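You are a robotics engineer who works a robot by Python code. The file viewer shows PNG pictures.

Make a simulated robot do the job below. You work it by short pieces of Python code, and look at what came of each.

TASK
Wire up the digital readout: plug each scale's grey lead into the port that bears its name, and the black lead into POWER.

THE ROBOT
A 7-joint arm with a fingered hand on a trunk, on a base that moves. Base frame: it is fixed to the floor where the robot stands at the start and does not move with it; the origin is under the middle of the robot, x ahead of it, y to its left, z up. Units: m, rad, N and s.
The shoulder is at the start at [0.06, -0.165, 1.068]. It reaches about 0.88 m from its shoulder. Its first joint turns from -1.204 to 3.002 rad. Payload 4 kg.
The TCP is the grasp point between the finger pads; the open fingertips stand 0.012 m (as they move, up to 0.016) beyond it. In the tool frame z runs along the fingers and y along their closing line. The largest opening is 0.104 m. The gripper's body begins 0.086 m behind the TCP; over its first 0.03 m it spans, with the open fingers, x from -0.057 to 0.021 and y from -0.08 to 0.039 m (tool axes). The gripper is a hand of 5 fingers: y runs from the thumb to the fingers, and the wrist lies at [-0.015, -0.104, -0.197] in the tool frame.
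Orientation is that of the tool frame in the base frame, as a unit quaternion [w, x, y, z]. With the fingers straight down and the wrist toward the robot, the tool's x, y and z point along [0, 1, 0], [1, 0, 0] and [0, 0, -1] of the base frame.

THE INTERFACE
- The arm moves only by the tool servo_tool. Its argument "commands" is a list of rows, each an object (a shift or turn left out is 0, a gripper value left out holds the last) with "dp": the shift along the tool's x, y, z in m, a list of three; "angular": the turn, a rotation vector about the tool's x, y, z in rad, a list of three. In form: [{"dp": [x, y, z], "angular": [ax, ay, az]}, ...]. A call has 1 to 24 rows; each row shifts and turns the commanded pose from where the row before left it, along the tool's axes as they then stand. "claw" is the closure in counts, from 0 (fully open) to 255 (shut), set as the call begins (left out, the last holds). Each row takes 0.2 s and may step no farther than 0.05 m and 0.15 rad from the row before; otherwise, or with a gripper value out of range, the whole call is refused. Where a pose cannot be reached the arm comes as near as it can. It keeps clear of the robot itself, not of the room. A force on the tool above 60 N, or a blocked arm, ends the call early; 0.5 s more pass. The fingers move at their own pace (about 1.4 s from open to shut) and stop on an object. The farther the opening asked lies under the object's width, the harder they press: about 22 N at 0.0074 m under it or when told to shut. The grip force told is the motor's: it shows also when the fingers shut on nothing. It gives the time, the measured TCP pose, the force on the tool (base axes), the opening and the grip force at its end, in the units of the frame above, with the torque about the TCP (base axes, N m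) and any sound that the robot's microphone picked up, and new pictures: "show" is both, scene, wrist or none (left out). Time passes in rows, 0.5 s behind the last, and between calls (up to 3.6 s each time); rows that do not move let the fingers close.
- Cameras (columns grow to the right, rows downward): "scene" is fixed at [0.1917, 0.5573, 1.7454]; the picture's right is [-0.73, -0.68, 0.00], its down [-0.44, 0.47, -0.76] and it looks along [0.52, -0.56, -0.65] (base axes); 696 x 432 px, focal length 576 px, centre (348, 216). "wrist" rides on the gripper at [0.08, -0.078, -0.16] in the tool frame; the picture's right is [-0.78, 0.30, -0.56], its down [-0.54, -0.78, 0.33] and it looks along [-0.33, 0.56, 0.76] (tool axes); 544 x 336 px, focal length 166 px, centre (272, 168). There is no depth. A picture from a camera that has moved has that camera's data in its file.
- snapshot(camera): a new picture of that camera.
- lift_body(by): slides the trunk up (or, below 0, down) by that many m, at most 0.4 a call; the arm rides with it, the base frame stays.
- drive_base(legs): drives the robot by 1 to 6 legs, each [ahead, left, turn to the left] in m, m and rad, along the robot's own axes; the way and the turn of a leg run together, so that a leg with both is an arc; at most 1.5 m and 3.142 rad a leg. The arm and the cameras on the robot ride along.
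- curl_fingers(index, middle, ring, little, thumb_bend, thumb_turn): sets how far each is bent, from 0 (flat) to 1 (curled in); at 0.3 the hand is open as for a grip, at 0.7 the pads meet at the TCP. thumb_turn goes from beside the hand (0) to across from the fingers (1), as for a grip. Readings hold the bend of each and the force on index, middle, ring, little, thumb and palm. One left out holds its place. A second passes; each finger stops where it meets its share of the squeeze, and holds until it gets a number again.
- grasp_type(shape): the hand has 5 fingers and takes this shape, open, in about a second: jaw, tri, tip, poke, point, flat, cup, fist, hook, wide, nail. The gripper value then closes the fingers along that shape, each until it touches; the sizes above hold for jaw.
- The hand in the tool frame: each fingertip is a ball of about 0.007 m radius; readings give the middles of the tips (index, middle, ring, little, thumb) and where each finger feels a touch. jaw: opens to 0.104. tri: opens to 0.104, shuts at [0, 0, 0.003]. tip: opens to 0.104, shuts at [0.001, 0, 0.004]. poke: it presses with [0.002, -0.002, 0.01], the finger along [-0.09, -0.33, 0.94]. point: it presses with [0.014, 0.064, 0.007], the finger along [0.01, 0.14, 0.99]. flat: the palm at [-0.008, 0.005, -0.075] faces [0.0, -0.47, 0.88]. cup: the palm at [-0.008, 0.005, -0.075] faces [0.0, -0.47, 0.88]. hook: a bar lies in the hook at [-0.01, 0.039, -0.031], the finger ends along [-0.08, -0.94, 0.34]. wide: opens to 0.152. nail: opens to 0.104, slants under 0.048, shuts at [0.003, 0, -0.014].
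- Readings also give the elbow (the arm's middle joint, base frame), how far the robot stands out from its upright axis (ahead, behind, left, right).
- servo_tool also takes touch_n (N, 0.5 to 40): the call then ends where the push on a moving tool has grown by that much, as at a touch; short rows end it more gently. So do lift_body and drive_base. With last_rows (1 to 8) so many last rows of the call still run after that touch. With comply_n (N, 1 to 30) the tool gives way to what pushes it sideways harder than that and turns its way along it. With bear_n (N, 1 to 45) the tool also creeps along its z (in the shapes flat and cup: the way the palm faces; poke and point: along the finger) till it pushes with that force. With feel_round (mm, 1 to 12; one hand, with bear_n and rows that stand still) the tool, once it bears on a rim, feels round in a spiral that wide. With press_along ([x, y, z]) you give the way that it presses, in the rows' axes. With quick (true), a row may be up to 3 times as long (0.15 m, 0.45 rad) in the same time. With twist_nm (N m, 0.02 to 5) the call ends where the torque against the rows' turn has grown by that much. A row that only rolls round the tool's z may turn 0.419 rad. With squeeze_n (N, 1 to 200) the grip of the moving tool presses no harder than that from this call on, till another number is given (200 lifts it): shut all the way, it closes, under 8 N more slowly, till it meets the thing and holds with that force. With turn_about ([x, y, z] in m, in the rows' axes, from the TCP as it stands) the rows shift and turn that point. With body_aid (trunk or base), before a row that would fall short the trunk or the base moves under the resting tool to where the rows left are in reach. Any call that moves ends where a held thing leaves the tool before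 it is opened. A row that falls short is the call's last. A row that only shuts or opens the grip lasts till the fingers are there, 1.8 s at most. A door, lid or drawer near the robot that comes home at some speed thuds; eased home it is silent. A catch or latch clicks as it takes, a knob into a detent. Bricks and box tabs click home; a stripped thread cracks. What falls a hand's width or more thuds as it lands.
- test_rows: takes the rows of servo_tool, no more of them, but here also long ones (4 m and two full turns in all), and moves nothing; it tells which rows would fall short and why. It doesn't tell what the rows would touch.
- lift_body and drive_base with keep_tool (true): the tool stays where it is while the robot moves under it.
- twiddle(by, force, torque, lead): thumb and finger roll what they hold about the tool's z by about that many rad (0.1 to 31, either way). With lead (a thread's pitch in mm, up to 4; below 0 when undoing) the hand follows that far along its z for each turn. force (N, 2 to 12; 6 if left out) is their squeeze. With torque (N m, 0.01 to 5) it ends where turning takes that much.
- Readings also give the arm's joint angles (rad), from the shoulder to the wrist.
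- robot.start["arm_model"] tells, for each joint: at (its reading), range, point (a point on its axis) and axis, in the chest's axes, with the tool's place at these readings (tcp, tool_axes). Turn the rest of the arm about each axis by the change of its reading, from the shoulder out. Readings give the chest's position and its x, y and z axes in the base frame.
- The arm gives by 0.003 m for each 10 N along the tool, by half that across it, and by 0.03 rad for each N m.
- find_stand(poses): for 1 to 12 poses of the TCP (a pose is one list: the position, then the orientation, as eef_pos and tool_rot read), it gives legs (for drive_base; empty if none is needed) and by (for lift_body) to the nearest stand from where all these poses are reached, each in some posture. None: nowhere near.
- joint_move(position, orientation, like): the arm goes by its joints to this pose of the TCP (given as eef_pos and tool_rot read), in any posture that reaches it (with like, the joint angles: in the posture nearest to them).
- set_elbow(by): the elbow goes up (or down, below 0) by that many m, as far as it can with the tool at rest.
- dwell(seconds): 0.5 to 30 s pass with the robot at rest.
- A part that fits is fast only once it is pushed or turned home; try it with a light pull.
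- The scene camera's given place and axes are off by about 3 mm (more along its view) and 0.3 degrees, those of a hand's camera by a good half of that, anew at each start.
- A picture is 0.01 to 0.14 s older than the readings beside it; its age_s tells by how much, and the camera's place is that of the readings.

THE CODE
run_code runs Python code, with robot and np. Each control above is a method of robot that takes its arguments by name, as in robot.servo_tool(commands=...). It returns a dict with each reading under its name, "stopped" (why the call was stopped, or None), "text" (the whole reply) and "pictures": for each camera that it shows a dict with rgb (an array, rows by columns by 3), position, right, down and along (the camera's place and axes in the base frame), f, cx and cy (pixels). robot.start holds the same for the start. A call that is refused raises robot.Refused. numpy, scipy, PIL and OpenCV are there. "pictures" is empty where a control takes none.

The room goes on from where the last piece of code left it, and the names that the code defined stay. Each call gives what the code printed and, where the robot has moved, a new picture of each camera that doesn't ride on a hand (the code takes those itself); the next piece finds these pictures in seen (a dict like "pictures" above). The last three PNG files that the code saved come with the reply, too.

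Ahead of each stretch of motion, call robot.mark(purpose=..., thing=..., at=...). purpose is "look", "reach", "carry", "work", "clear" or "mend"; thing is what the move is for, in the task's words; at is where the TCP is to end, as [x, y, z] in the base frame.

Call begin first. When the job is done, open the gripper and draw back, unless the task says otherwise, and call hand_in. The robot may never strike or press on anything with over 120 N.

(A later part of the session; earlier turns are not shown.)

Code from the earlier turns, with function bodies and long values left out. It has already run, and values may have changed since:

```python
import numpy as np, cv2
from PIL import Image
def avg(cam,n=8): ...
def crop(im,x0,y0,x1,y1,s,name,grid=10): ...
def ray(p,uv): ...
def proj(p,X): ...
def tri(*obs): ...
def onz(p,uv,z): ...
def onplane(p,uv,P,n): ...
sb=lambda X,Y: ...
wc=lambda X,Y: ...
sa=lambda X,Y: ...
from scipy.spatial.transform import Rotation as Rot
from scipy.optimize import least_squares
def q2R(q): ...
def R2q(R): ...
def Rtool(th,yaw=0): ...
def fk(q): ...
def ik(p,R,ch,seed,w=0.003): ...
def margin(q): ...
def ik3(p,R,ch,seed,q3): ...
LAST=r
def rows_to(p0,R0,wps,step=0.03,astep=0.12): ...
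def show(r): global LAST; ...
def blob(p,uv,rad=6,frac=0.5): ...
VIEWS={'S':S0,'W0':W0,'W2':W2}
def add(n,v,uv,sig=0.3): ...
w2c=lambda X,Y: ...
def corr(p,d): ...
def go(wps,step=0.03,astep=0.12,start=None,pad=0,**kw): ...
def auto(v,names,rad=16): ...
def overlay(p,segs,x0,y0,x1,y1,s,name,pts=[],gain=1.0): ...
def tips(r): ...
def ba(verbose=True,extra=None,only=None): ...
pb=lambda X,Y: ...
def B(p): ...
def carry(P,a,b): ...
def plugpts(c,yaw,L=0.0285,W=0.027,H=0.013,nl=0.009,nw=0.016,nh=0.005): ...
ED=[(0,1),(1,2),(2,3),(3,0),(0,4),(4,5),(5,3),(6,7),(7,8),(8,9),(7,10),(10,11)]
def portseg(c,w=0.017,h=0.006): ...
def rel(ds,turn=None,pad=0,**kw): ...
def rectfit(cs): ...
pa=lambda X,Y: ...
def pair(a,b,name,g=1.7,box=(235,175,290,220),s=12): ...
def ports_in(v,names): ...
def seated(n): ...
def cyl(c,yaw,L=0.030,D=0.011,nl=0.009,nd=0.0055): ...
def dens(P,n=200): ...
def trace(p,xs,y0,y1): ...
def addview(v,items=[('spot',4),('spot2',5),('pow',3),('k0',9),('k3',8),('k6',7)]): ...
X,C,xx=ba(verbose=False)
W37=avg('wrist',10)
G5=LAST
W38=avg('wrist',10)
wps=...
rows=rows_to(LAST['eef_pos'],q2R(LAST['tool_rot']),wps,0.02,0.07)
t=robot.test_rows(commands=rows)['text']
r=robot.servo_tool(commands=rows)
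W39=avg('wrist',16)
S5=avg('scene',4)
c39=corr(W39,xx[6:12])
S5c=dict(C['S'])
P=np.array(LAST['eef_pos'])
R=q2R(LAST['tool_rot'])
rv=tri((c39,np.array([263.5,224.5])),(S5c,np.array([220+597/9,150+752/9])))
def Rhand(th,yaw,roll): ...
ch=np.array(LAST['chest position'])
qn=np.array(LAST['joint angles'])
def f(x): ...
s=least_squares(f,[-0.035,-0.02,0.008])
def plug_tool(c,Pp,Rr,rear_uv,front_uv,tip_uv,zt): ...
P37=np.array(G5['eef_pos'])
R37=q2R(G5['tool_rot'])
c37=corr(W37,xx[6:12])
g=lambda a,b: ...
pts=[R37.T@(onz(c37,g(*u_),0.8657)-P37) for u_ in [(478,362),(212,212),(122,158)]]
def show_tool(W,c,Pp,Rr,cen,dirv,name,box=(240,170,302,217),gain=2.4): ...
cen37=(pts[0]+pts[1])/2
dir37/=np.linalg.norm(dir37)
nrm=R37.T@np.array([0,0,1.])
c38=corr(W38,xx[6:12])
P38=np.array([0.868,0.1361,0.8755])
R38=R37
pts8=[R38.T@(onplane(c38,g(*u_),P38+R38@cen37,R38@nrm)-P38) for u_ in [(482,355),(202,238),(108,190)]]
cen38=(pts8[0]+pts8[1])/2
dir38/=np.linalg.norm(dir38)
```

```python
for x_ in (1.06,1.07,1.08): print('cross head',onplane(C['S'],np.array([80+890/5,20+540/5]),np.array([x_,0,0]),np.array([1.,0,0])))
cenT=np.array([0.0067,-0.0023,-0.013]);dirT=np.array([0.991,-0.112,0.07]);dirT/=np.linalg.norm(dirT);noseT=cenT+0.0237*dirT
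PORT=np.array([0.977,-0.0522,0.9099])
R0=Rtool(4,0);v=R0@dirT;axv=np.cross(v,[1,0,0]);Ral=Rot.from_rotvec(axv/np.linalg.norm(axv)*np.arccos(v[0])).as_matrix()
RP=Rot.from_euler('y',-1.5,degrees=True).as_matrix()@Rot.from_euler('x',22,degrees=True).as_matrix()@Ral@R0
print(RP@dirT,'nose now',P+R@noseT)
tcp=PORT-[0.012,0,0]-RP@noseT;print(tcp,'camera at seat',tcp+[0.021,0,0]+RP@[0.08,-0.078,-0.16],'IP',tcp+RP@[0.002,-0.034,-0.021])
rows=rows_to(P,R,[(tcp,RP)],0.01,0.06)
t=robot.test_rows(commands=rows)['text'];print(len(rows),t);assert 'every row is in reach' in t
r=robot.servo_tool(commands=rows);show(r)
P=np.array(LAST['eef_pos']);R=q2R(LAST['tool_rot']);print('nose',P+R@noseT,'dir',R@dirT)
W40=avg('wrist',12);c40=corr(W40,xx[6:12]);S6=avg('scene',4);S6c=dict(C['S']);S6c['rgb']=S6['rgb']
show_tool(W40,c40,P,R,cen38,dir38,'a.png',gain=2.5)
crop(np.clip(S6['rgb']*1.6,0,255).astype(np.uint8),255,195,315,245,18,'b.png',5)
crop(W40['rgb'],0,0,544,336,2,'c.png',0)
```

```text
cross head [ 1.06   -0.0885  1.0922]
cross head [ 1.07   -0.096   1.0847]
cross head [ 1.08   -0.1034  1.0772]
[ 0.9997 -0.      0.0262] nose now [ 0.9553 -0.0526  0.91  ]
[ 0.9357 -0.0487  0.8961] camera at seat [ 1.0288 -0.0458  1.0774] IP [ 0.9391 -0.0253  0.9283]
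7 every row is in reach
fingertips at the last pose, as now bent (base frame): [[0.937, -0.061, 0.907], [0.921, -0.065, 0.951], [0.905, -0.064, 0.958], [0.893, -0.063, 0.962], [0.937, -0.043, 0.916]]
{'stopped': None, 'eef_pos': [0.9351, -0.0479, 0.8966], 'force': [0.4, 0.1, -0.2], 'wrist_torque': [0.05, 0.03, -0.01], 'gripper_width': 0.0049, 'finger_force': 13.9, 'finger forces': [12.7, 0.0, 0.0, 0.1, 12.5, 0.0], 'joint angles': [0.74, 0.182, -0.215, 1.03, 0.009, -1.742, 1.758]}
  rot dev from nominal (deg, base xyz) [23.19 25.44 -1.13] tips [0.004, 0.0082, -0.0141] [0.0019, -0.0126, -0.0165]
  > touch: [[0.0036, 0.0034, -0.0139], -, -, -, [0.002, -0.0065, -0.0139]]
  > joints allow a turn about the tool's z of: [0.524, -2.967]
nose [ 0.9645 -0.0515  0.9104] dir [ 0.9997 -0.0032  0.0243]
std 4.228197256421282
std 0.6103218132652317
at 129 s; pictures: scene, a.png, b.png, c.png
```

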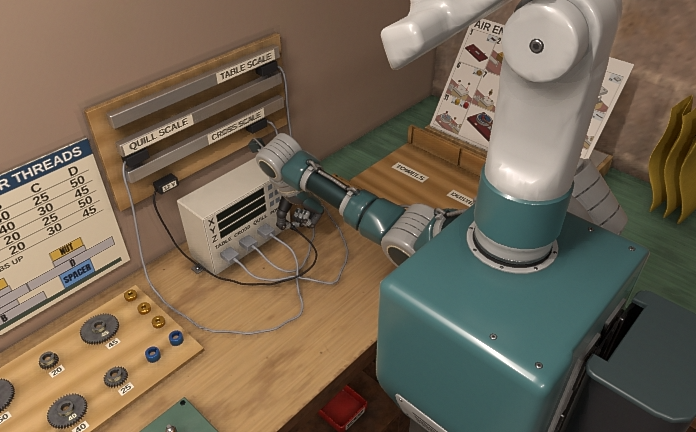

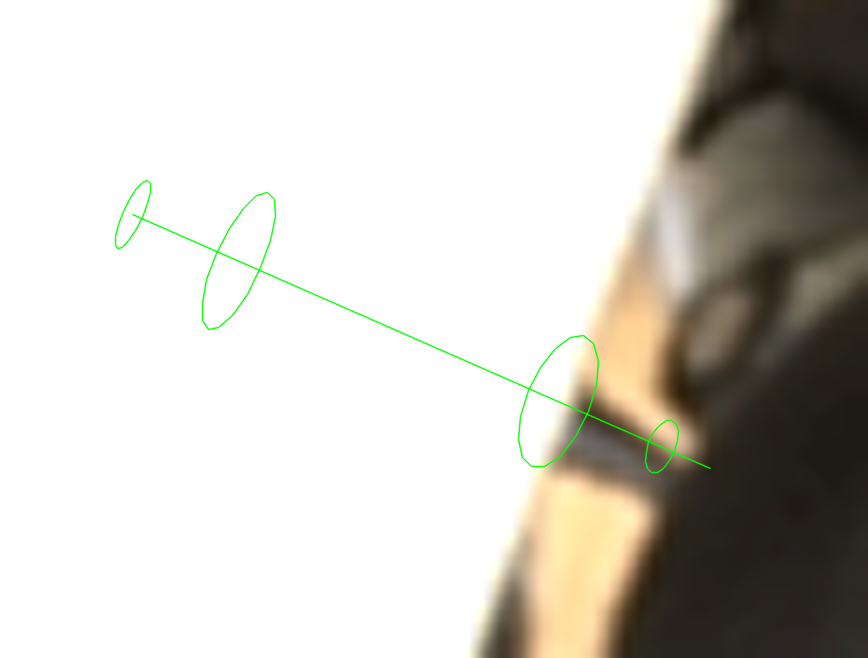

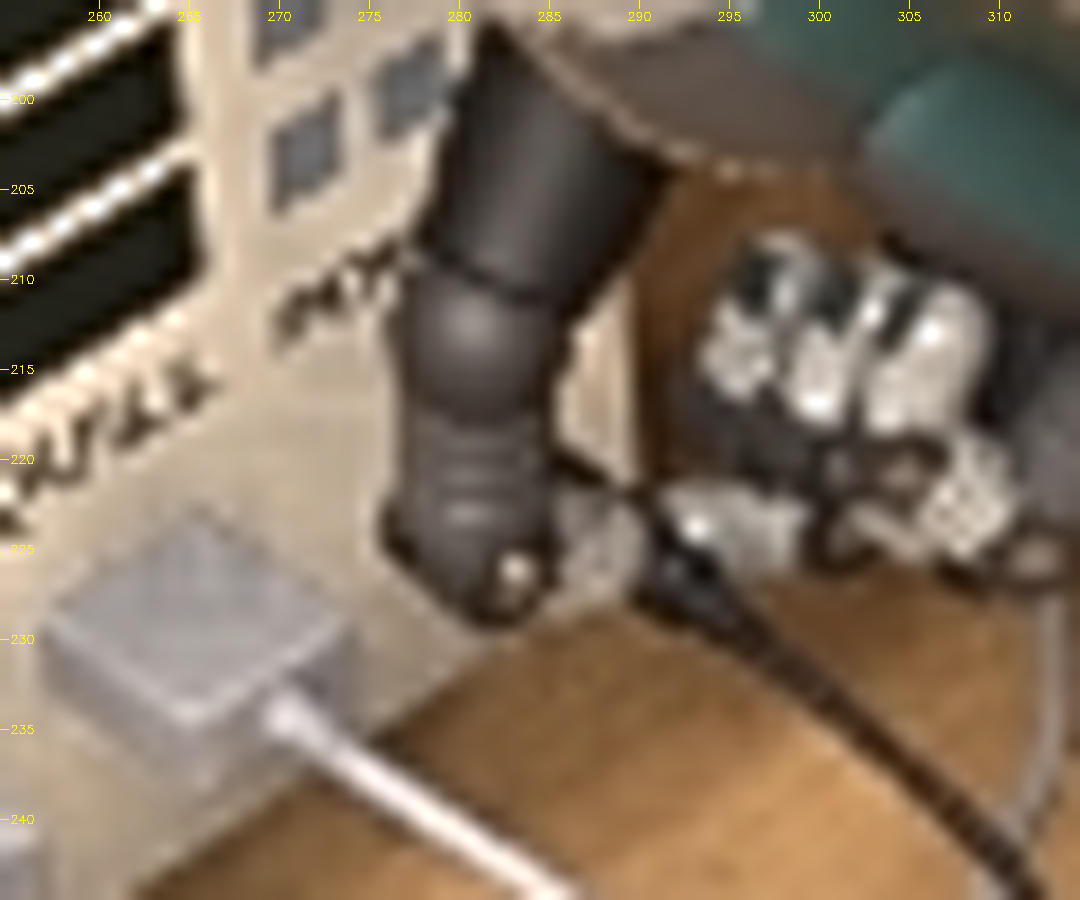

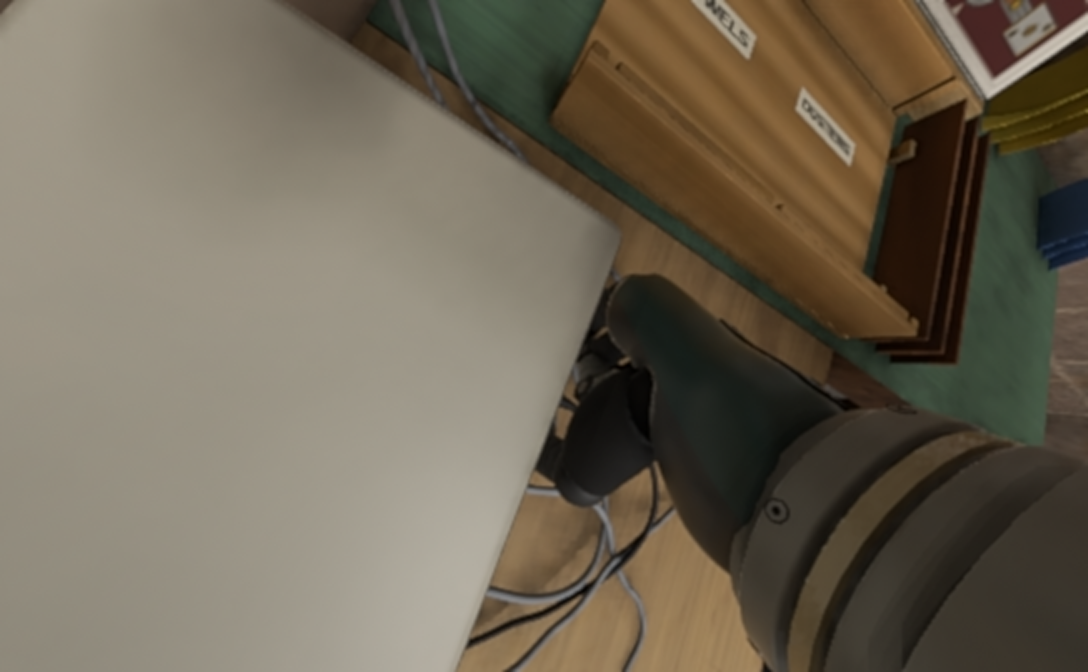

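```python
Bc=B(W40);Rt=np.array([[-0.78,0.30,-0.56],[-0.54,-0.78,0.33],[-0.33,0.56,0.76]]).T
# tool pose from the picture's own camera data, using the mount seen in W39
P39=np.array([0.9262,-0.0556,0.8956])
cam_t=R37.T@(np.array(W37['position'])-P37);Bt=R37.T@B(W37)
Rs=Bc@np.linalg.inv(Bt);Ps=np.array(W40['position'])-Rs@cam_t;n2=Ps+Rs@noseT;print('nose by snapshot pose',n2)
n=(P+R@noseT+n2+PORT-[0.012,0,0])/3;d=PORT-n;print(d)
robot.mark(purpose='work',thing="black lead into POWER",at=[0.956,-0.0487,0.896])
r=rel([(0.007,d[1],d[2]-0.0002)]+[(0.0012,0,0)]*13,touch_n=3.5)
P=np.array(LAST['eef_pos']);R=q2R(LAST['tool_rot']);print('nose',P+R@noseT,'dir',R@dirT)
S7=avg('scene',4);crop(np.clip(S7['rgb']*1.6,0,255).astype(np.uint8),255,190,315,240,18,'b.png',5)
W41=avg('wrist',6);crop(W41['rgb'],0,0,544,336,2,'c.png',0)
```

```text
nose by snapshot pose [ 0.9646 -0.0502  0.9117]
[ 0.0123 -0.0009 -0.0008]
{'stopped': "stopped in row 10: the force on the tool changed by as much as was asked; the commanded pose now lies on the row's line, as far along as the tool got", 'eef_pos': [0.9495, -0.049, 0.895], 'force': [-2.0, -0.4, 0.5], 'wrist_torque': [-0.03, -0.04, 0.04], 'gripper_width': 0.0048, 'finger_force': 13.9, 'finger forces': [12.9, 0.1, 0.1, 0.1, 12.5, 0.1], 'joint angles': [0.794, 0.169, -0.218, 0.927, 0.003, -1.693, 1.752]}
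  rot dev from nominal (deg, base xyz) [23.   25.21 -1.31] tips [0.0044, 0.0077, -0.013] [0.0005, -0.0117, -0.0163]
  > touch: [[0.0033, 0.0039, -0.0134], -, -, -, [0.002, -0.0076, -0.0145]]
  > joints allow a turn about the tool's z of: [0.349, -2.793]
  > stopped in row 10: the force on the tool changed by as much as was asked; the commanded pose now lies on the row's line, as far along as the tool got
nose [ 0.9788 -0.0527  0.9089] dir [ 0.9996 -0.0059  0.0276]
std 0.6102731055115928
std 5.5811220713655505
at 131 s; pictures: scene, b.png, c.png
```

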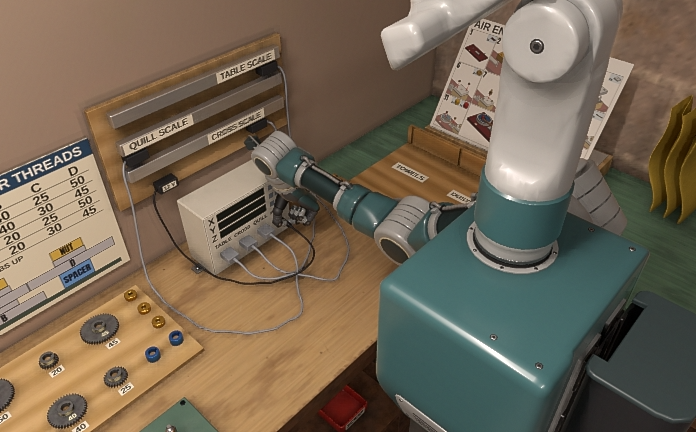

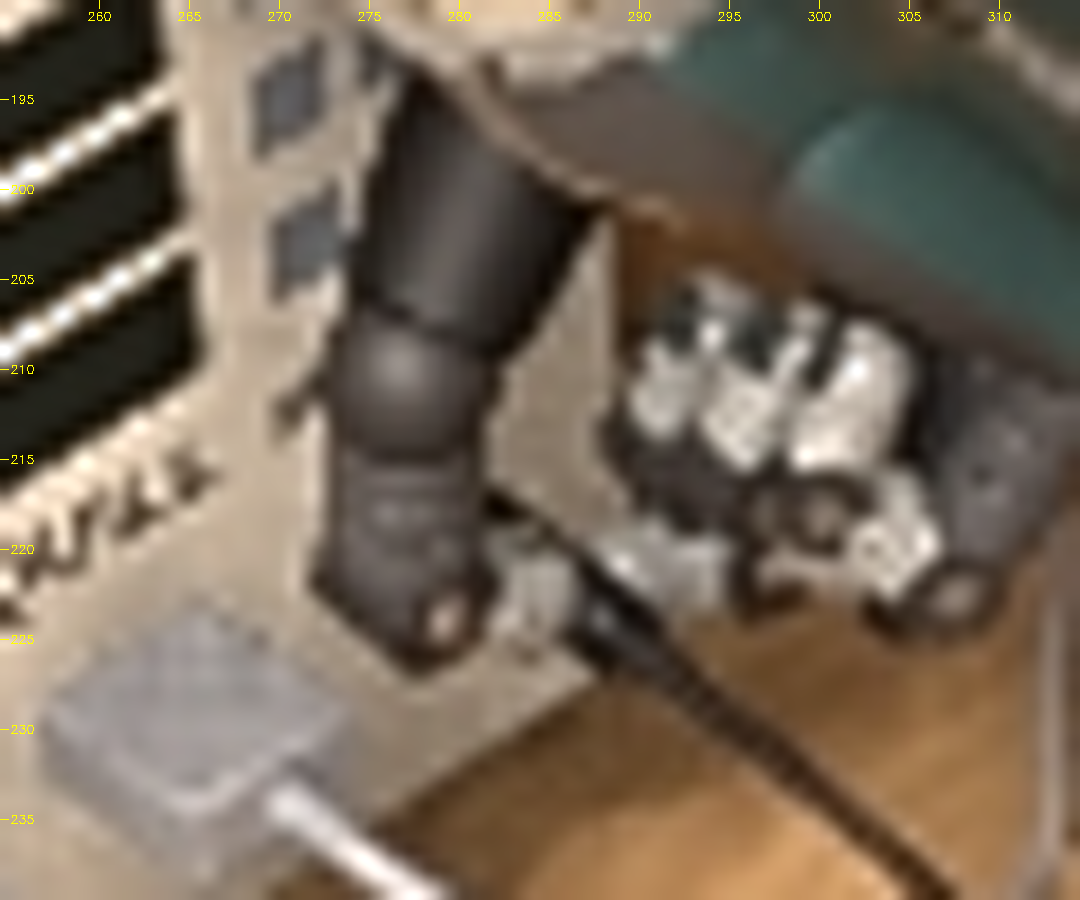

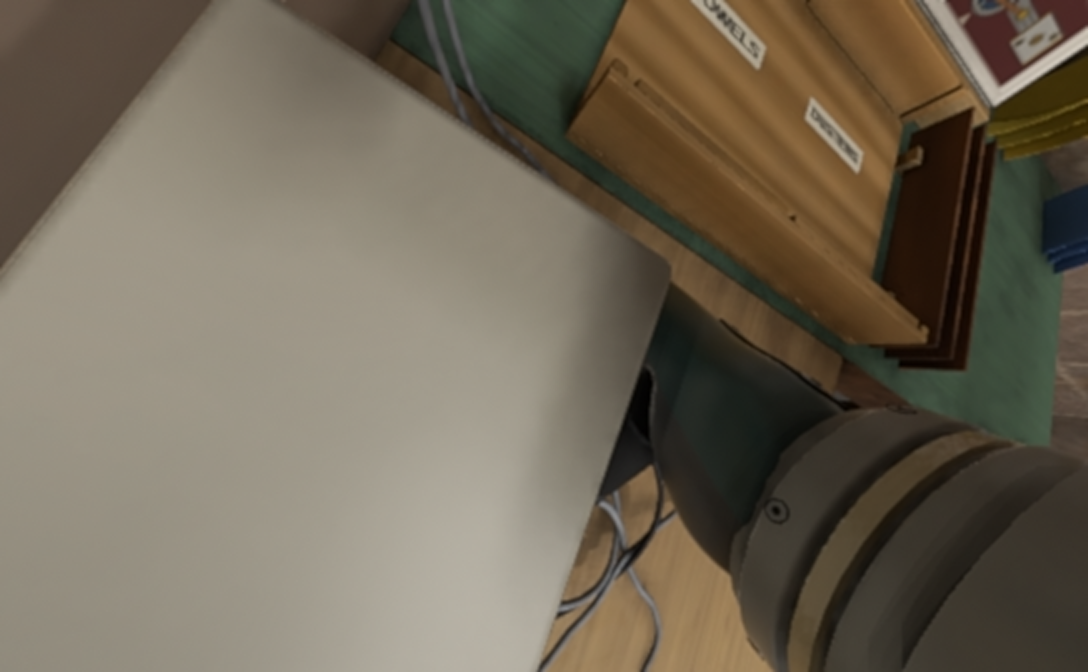

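```python
r=rel([(0.001,0,0)]*11,touch_n=9)
P=np.array(LAST['eef_pos']);R=q2R(LAST['tool_rot']);print('nose',P+R@noseT,'dir',R@dirT)
S8=avg('scene',4);pair(S7,S8,'b.png',g=1.6,box=(262,203,307,238),s=18)
```

```text
{'stopped': "stopped in row 9: the force on the tool changed by as much as was asked; the commanded pose now lies on the row's line, as far along as the tool got", 'eef_pos': [0.953, -0.0483, 0.8941], 'force': [-6.1, 1.1, 1.3], 'wrist_torque': [-0.04, -0.09, 0.04], 'gripper_width': 0.005, 'finger_force': 13.9, 'finger forces': [13.4, 0.0, 0.0, 0.0, 13.4, 0.1], 'joint angles': [0.813, 0.164, -0.218, 0.888, 0.0, -1.681, 1.752]}
  rot dev from nominal (deg, base xyz) [23.17 25.55 -1.5 ] tips [0.0044, 0.0077, -0.013] [0.0005, -0.0117, -0.0163]
  > touch: [[0.0036, 0.0045, -0.0132], -, -, -, [0.0016, -0.0064, -0.0147]]
  > joints allow a turn about the tool's z of: [0.349, -2.793]
  > stopped in row 9: the force on the tool changed by as much as was asked; the commanded pose now lies on the row's line, as far along as the tool got
nose [ 0.9824 -0.0521  0.9078] dir [ 0.9997 -0.0087  0.0211]
std 0.6093644517226892
at 134 s; pictures: scene, b.png
```

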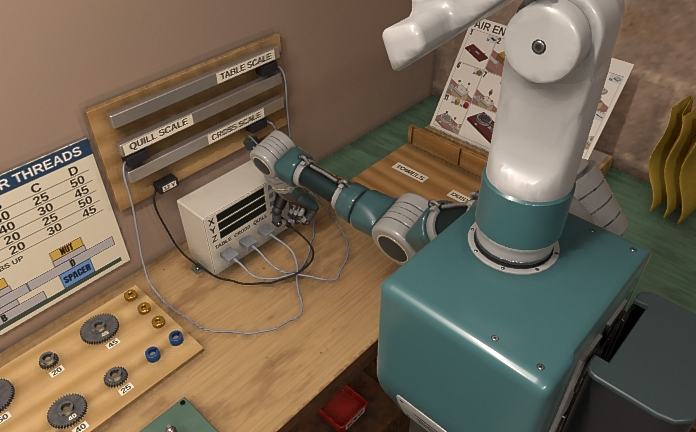

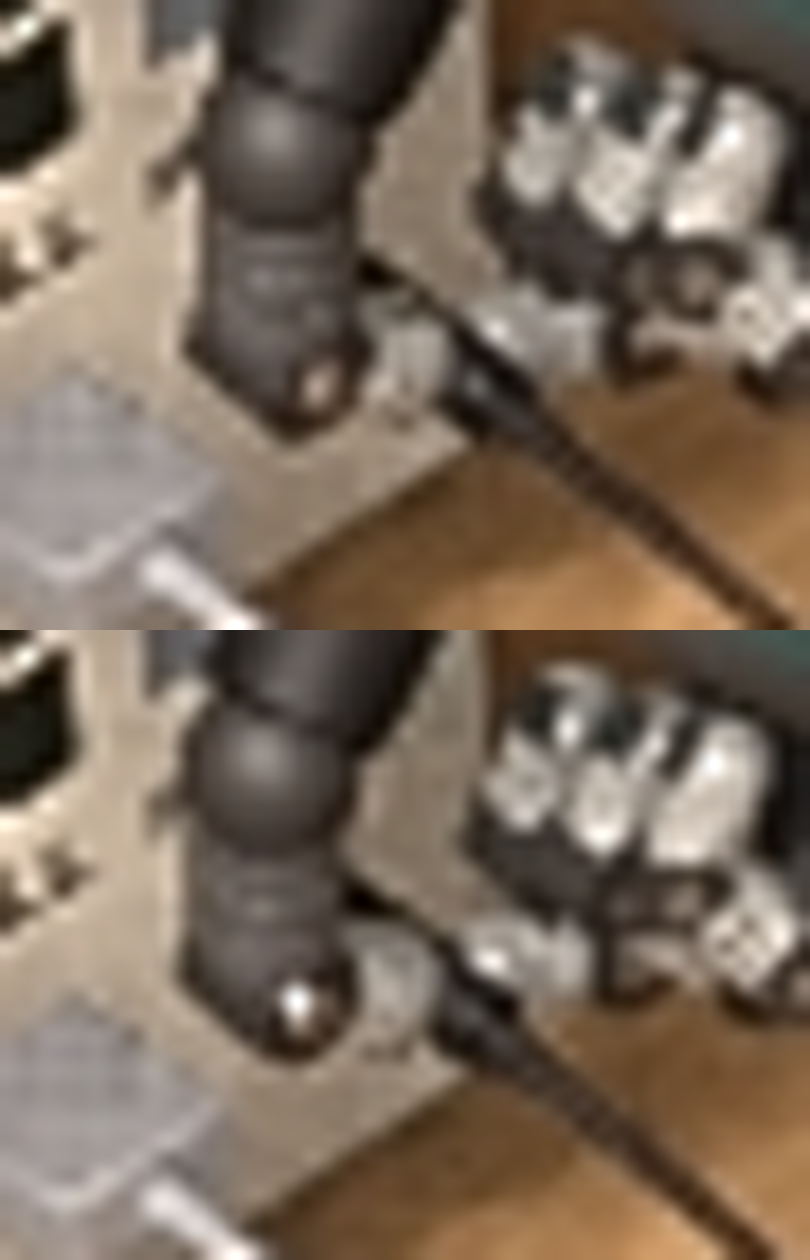

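```python
r=rel([(0.001,0.0003,0.0005)]+[(0.001,0,0.0001)]*8,touch_n=11)
P=np.array(LAST['eef_pos']);R=q2R(LAST['tool_rot']);print('nose',P+R@noseT,'dir',R@dirT)
S9=avg('scene',4);pair(S8,S9,'b.png',g=1.6,box=(262,203,307,238),s=18)
```

```text
{'stopped': None, 'eef_pos': [0.956, -0.0505, 0.895], 'force': [-14.9, -0.2, 1.5], 'wrist_torque': [0.01, -0.18, -0.07], 'gripper_width': 0.005, 'finger_force': 14.2, 'finger forces': [12.2, 0.0, 0.0, 0.0, 13.8, 0.1], 'joint angles': [0.838, 0.157, -0.22, 0.841, -0.002, -1.656, 1.747]}
  rot dev from nominal (deg, base xyz) [22.87 25.34 -1.34] tips [0.0044, 0.0077, -0.013] [0.0, -0.0117, -0.0154]
  > touch: [[0.003, 0.0035, -0.0133], -, -, -, [-0.0001, -0.0073, -0.0154]]
  > joints allow a turn about the tool's z of: [0.349, -2.618]
nose [ 0.9853 -0.0541  0.9088] dir [ 0.9997 -0.0054  0.0255]
std 0.610492322026277
at 136 s; pictures: scene, b.png
```

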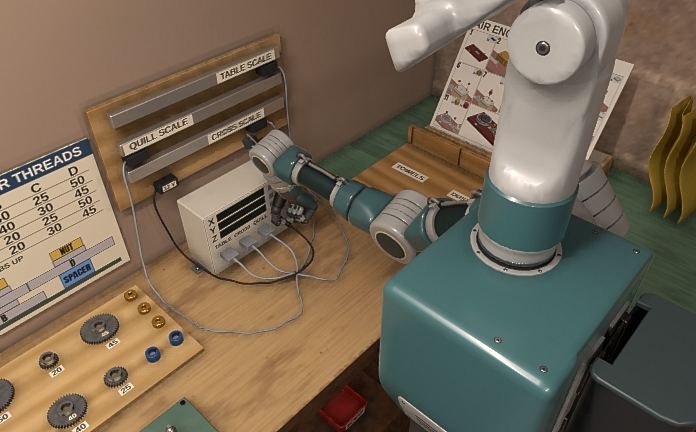

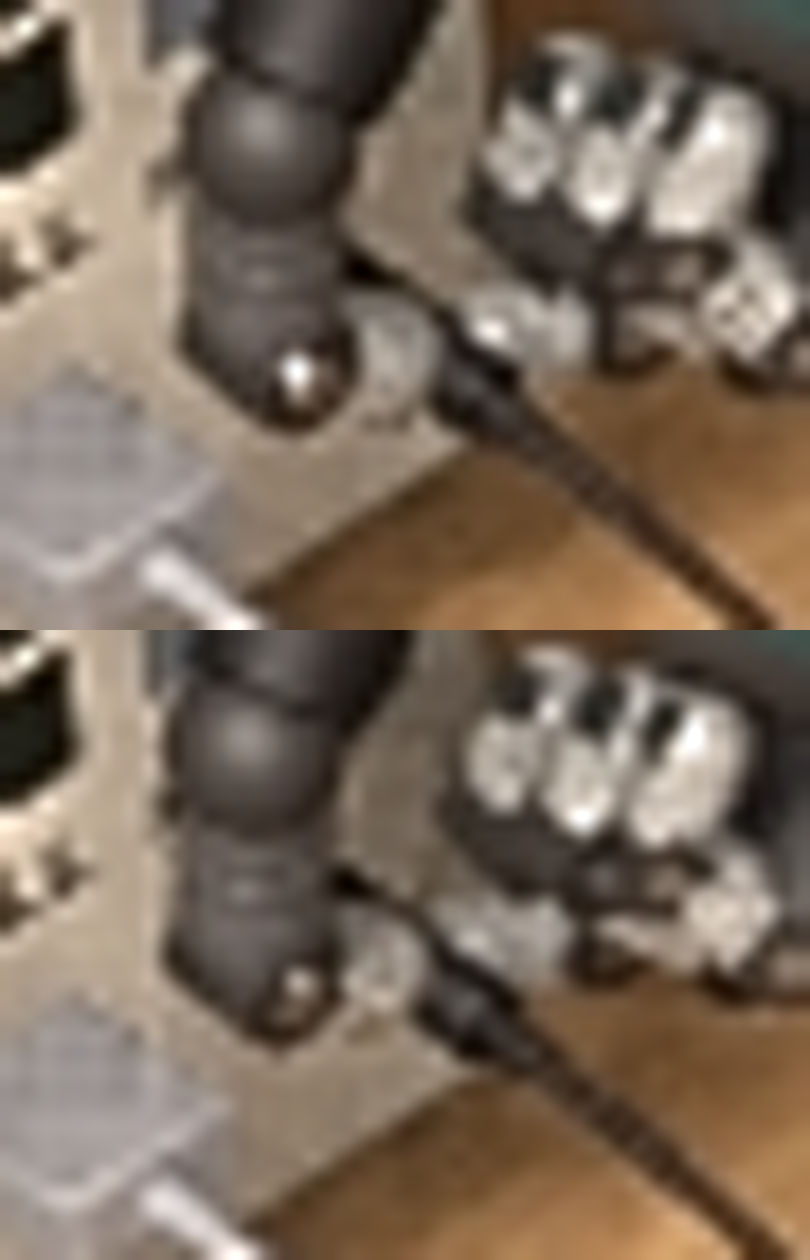

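```python
def sv(S): 
    c=dict(C['S']);c['rgb']=S['rgb'];return c
def barrel_segs(back):
    c=X['pow']-np.array([0.0147+back,0,0]);segs=[]
    for x_,dd in [(-0.0147,0.0112),(0.0147,0.0112),(-0.027,0.0045)]:
        q=[c+np.array([x_,dd/2*np.cos(t),dd/2*np.sin(t)]) for t in np.linspace(0,2*np.pi,17)];segs+=list(zip(q[:-1],q[1:]))
    return segs+[(c-[0.05,0,0],c+[0.0147,0,0])]
ims=[]
for S_,back in [(S6,0.0215),(S7,0.007),(S8,0.0035),(S9,0.0)]:
    overlay(sv(S_),barrel_segs(back),272,210,302,236,20,'t.png',gain=2.2);ims.append(np.array(Image.open('t.png')))
Image.fromarray(np.vstack([np.hstack(ims[:2]),np.hstack(ims[2:])])).save('a.png')
W42=avg('wrist',6);crop(W42['rgb'],0,0,544,336,2,'c.png',0)
print(proj(C['S'],X['pow'])-proj(C['S'],X['pow']-[0.001,0,0]),proj(C['S'],X['pow'])-proj(C['S'],X['pow']-[0,0.001,0]),proj(C['S'],X['pow'])-proj(C['S'],X['pow']-[0,0,0.001]))
```

```text
std 5.936560588252334
[-0.2992 -0.196 ] [-0.3336  0.2129] [-0.0365 -0.3397]
at 136 s; pictures: t.png, a.png, c.png
```

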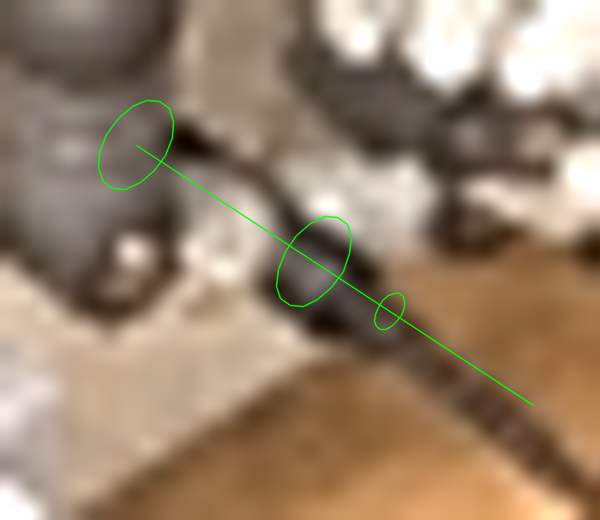

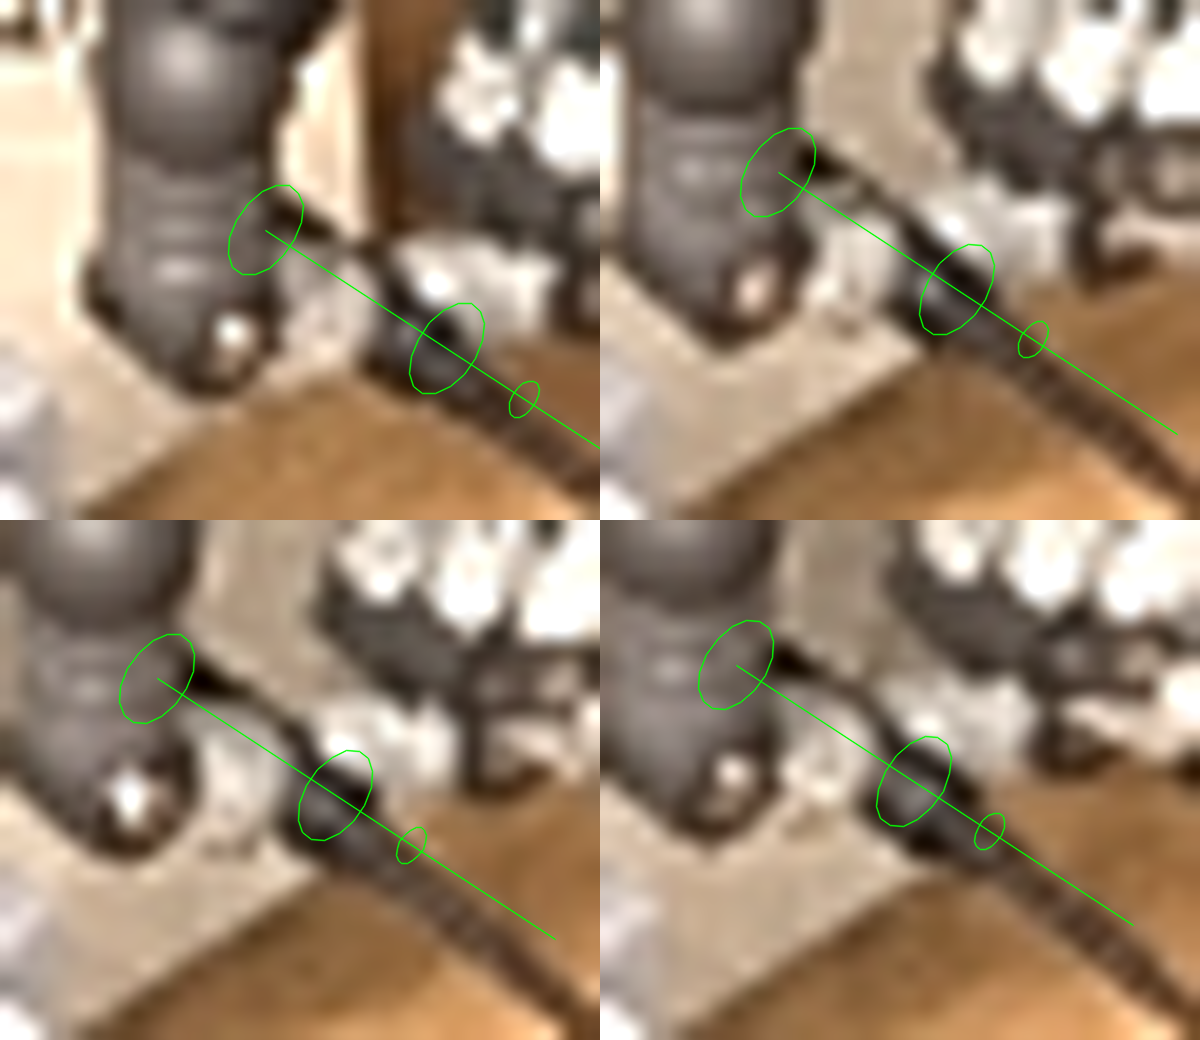

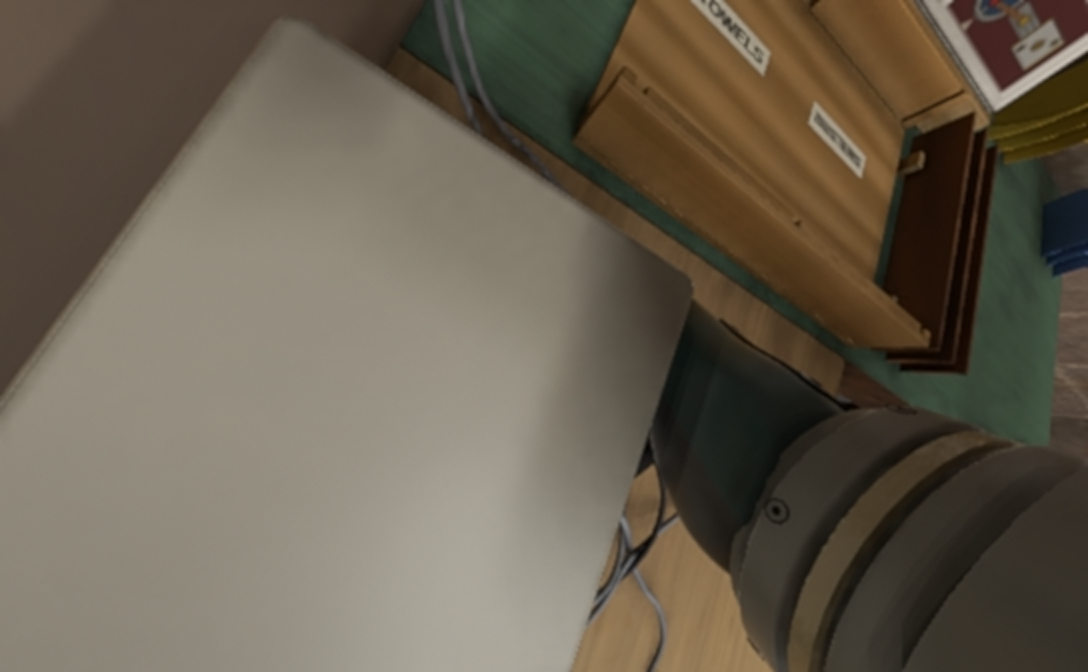

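```python
r=rel([(0,0,0.0007),(0,0,0.0006)]+[(0.001,0,0)]*6,touch_n=7,squeeze_n=20)
P=np.array(LAST['eef_pos']);R=q2R(LAST['tool_rot']);print('nose',P+R@noseT,'dir',R@dirT)
S10=avg('scene',4)
ims=[]
for S_,back in [(S9,0.0),(S10,0.0)]:
    overlay(sv(S_),barrel_segs(back),272,210,302,236,20,'a.png',gain=2.2);ims.append(np.array(Image.open('a.png')))
Image.fromarray(np.hstack(ims)).save('a.png')
```

```text
{'stopped': None, 'eef_pos': [0.9621, -0.0498, 0.8961], 'force': [-15.6, 0.5, 1.6], 'wrist_torque': [-0.03, -0.22, -0.1], 'gripper_width': 0.0049, 'finger_force': 20.2, 'finger forces': [16.6, 0.0, 0.0, 0.0, 19.7, 0.0], 'joint angles': [0.864, 0.152, -0.22, 0.798, -0.003, -1.641, 1.745]}
  rot dev from nominal (deg, base xyz) [23.11 25.56 -1.28] tips [0.0044, 0.0077, -0.013] [-0.0013, -0.0105, -0.0164]
  > touch: [[0.0031, 0.0041, -0.0131], -, -, -, [0.0006, -0.0064, -0.0143]]
  > joints allow a turn about the tool's z of: [0.175, -2.618]
  > heard: snap
nose [ 0.9915 -0.0535  0.9098] dir [ 0.9997 -0.0048  0.0219]
std 0.6092081582564604
at 138 s; pictures: scene, a.png
```

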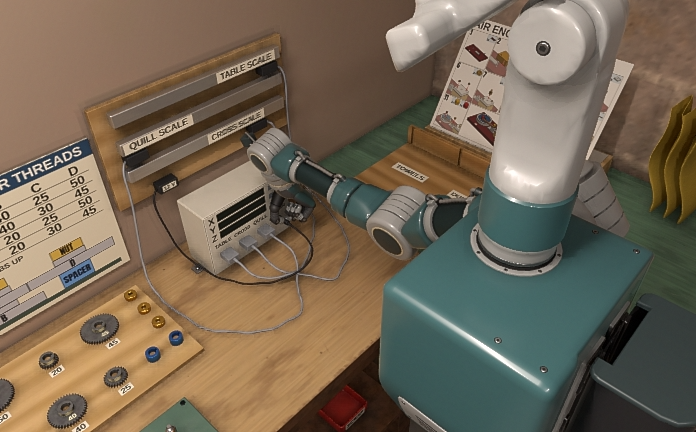

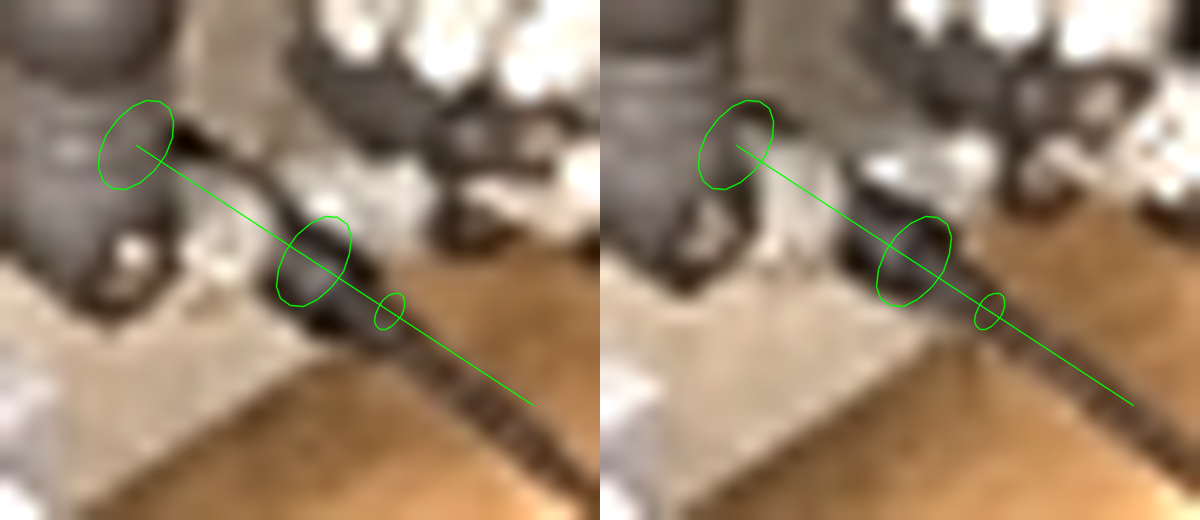

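```python
r=rel([(-0.0015,0,0)]*6,pad=2)
import re
fx=float(re.search(r'mean force: \[([-\d.]+)',r['text']).group(1))
if fx<2.0:
    k=max(1.3,(fx+15.6)/9);dd=(3.0-fx)/k/1000
    r=rel([(-dd/2,0,0)]*2,pad=3)
S11=avg('scene',4)
overlay(sv(S11),barrel_segs(0),272,210,302,236,25,'a.png',gain=2.2)
```

```text
{'stopped': None, 'eef_pos': [0.9604, -0.0493, 0.8976], 'force': [2.1, -0.1, 0.3], 'wrist_torque': [-0.02, 0.01, -0.01], 'gripper_width': 0.0049, 'finger_force': 19.9, 'finger forces': [19.4, 0.0, 0.0, 0.0, 18.6, 0.0], 'joint angles': [0.834, 0.159, -0.216, 0.862, -0.003, -1.669, 1.745]}
  rot dev from nominal (deg, base xyz) [23.22 25.21 -1.25] tips [0.0044, 0.0077, -0.013] [-0.0004, -0.0116, -0.0161]
  > mean force: [1.32, -0.21, 0.03]
  > touch: [[0.0027, 0.0041, -0.0131], -, -, -, [0.0009, -0.0074, -0.0131]]
  > joints allow a turn about the tool's z of: [0.349, -2.618]
{'stopped': None, 'eef_pos': [0.9608, -0.0482, 0.8965], 'force': [4.0, -1.4, -0.4], 'wrist_torque': [-0.01, 0.08, -0.01], 'gripper_width': 0.0049, 'finger_force': 20.0, 'finger forces': [19.7, 0.0, 0.0, 0.0, 18.4, 0.0], 'joint angles': [0.831, 0.159, -0.216, 0.871, -0.003, -1.672, 1.745]}
  rot dev from nominal (deg, base xyz) [23.19 25.32 -1.13] tips [0.0044, 0.0077, -0.013] [0.0011, -0.0112, -0.0155]
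  > mean force: [3.59, -0.27, -0.61]
  > touch: [[0.0046, 0.0041, -0.0138], -, -, -, [0.0012, -0.0068, -0.0148]]
  > joints allow a turn about the tool's z of: [0.349, -2.793]
std 0.6098308634314937
at 141 s; pictures: scene, a.png
```

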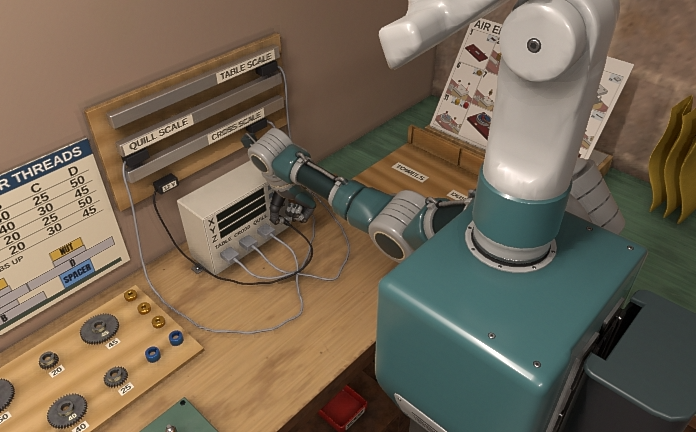

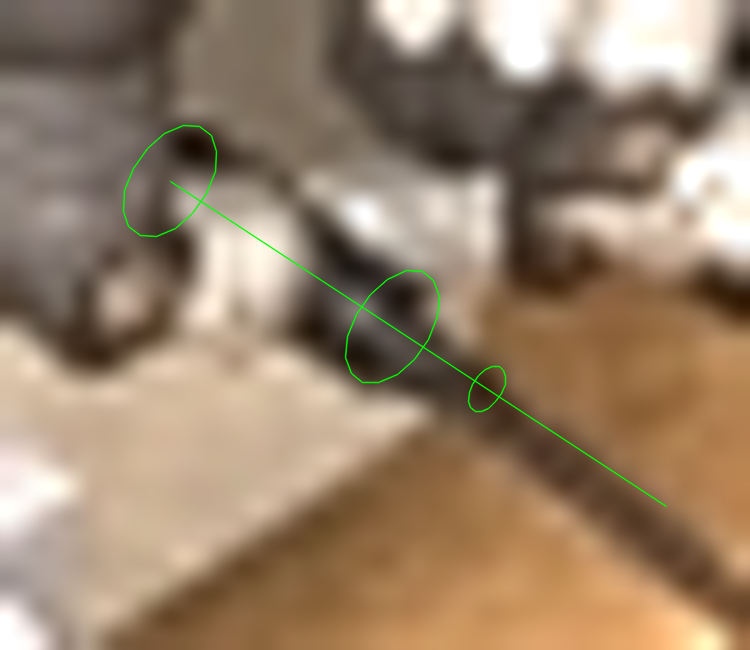

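```python
robot.mark(purpose='clear',thing="black lead",at=[0.80,-0.07,1.0])
r=rel([(0.0008,0,0),(0.0007,0,0)],pad=1,claw=200,squeeze_n=200)
assert r['gripper_width']>0.016
P=np.array(LAST['eef_pos']);R=q2R(LAST['tool_rot'])
r=go([(P+[-0.005,-0.006,0.016],R,0.009),(P+[-0.03,-0.012,0.045],Rhand(12,-3,20),0.018)])
wps=[((0.80,-0.07,1.0),Rhand(32,0,5),0.028)]
rows=rows_to(LAST['eef_pos'],q2R(LAST['tool_rot']),wps,0.028,0.1)
t=robot.test_rows(commands=rows)['text'];print(t);assert 'every row is in reach' in t
r=robot.servo_tool(commands=rows,claw=0);show(r)
r=robot.dwell(seconds=2);show(r)
W43=avg('wrist',16);S12=avg('scene',4)
crop(W43['rgb'],0,0,544,336,2,'c.png',0)
segs=barrel_segs(0)[:32]
for n in ('table','cross','quill'):
    Pq=seated(n);segs+=[(Pq[a],Pq[b]) for a,b in ED[:7]]
c43=corr(W43,xx[6:12]);uu=proj(c43,np.array([X['table'],X['pow']]));print(uu)
x0=max(0,int(uu[:,0].min())-25);x1=int(uu[:,0].max())+45;y0=int(uu[:,1].min())-25;y1=min(336,int(uu[:,1].max())+40)
overlay(c43,segs,x0,y0,x1,y1,6,'a.png',gain=1.4)
crop(S12['rgb'],100,40,400,350,4,'b.png',0)
```

```text
{'stopped': None, 'eef_pos': [0.9613, -0.0486, 0.8969], 'force': [-0.1, -0.6, -0.6], 'wrist_torque': [-0.01, -0.01, -0.02], 'gripper_width': 0.0228, 'finger_force': 0.0, 'finger forces': [0.1, 0.1, 0.0, 0.0, 0.0, 0.1], 'joint angles': [0.836, 0.159, -0.216, 0.859, -0.003, -1.667, 1.745]}
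  rot dev from nominal (deg, base xyz) [23.22 25.21 -1.25] tips [0.0021, 0.0194, -0.0148] [0.0018, -0.0194, -0.0152]
  > joints allow a turn about the tool's z of: [0.349, -2.793]
{'stopped': None, 'eef_pos': [0.9292, -0.06, 0.9436], 'force': [0.0, -0.4, 0.6], 'wrist_torque': [0.04, 0.01, -0.01], 'gripper_width': 0.0225, 'finger_force': 0.2, 'finger forces': [0.0, 0.0, 0.0, 0.0, 0.1, 0.1], 'joint angles': [0.665, 0.225, -0.199, 1.292, -0.024, -1.805, 1.756]}
  rot dev from nominal (deg, base xyz) [20.2  18.5   0.14] tips [0.0021, 0.0194, -0.0148] [0.0018, -0.0194, -0.0152]
  > joints allow a turn about the tool's z of: [1.222, -3.491]
every row is in reach
fingertips at the last pose, as now bent (base frame): [[0.795, -0.091, 1.01], [0.768, -0.07, 1.035], [0.75, -0.067, 1.033], [0.737, -0.066, 1.033], [0.794, -0.053, 1.015]]
{'stopped': None, 'eef_pos': [0.8007, -0.0702, 0.9998], 'force': [0.1, 0.7, -0.6], 'wrist_torque': [-0.01, -0.03, 0.0], 'gripper_width': 0.0979, 'finger_force': 0.1, 'finger forces': [0.0, 0.1, 0.0, 0.2, 0.0, 0.0], 'joint angles': [0.197, 0.386, -0.286, 2.101, -0.284, -1.871, 1.95]}
  rot dev from nominal (deg, base xyz) [ 5.17 -2.08  0.2 ] tips [0.0, 0.0578, 0.0021] [0.0003, -0.0601, 0.002]
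  > joints allow a turn about the tool's z of: [0.698, -2.269]
{'stopped': None, 'eef_pos': [0.8002, -0.0702, 0.9999], 'force': [0.2, -0.1, 0.2], 'wrist_torque': [0.02, -0.03, 0.03], 'gripper_width': 0.0979, 'finger_force': 0.1, 'finger forces': [0.0, 0.0, 0.0, 0.1, 0.1, 0.0], 'joint angles': [0.199, 0.386, -0.286, 2.101, -0.284, -1.873, 1.948]}
  rot dev from nominal (deg, base xyz) [ 5.28 -2.08  0.23] tips [0.0, 0.0578, 0.0021] [0.0003, -0.0601, 0.002]
  > mean force: [0.13, -0.08, -0.19]
std 5.390676472326478
std 0.6102166642759057
[[ 95.5362 299.9351]
 [167.0791 194.1069]]
at 151 s; pictures: scene, c.png, a.png, b.png
```

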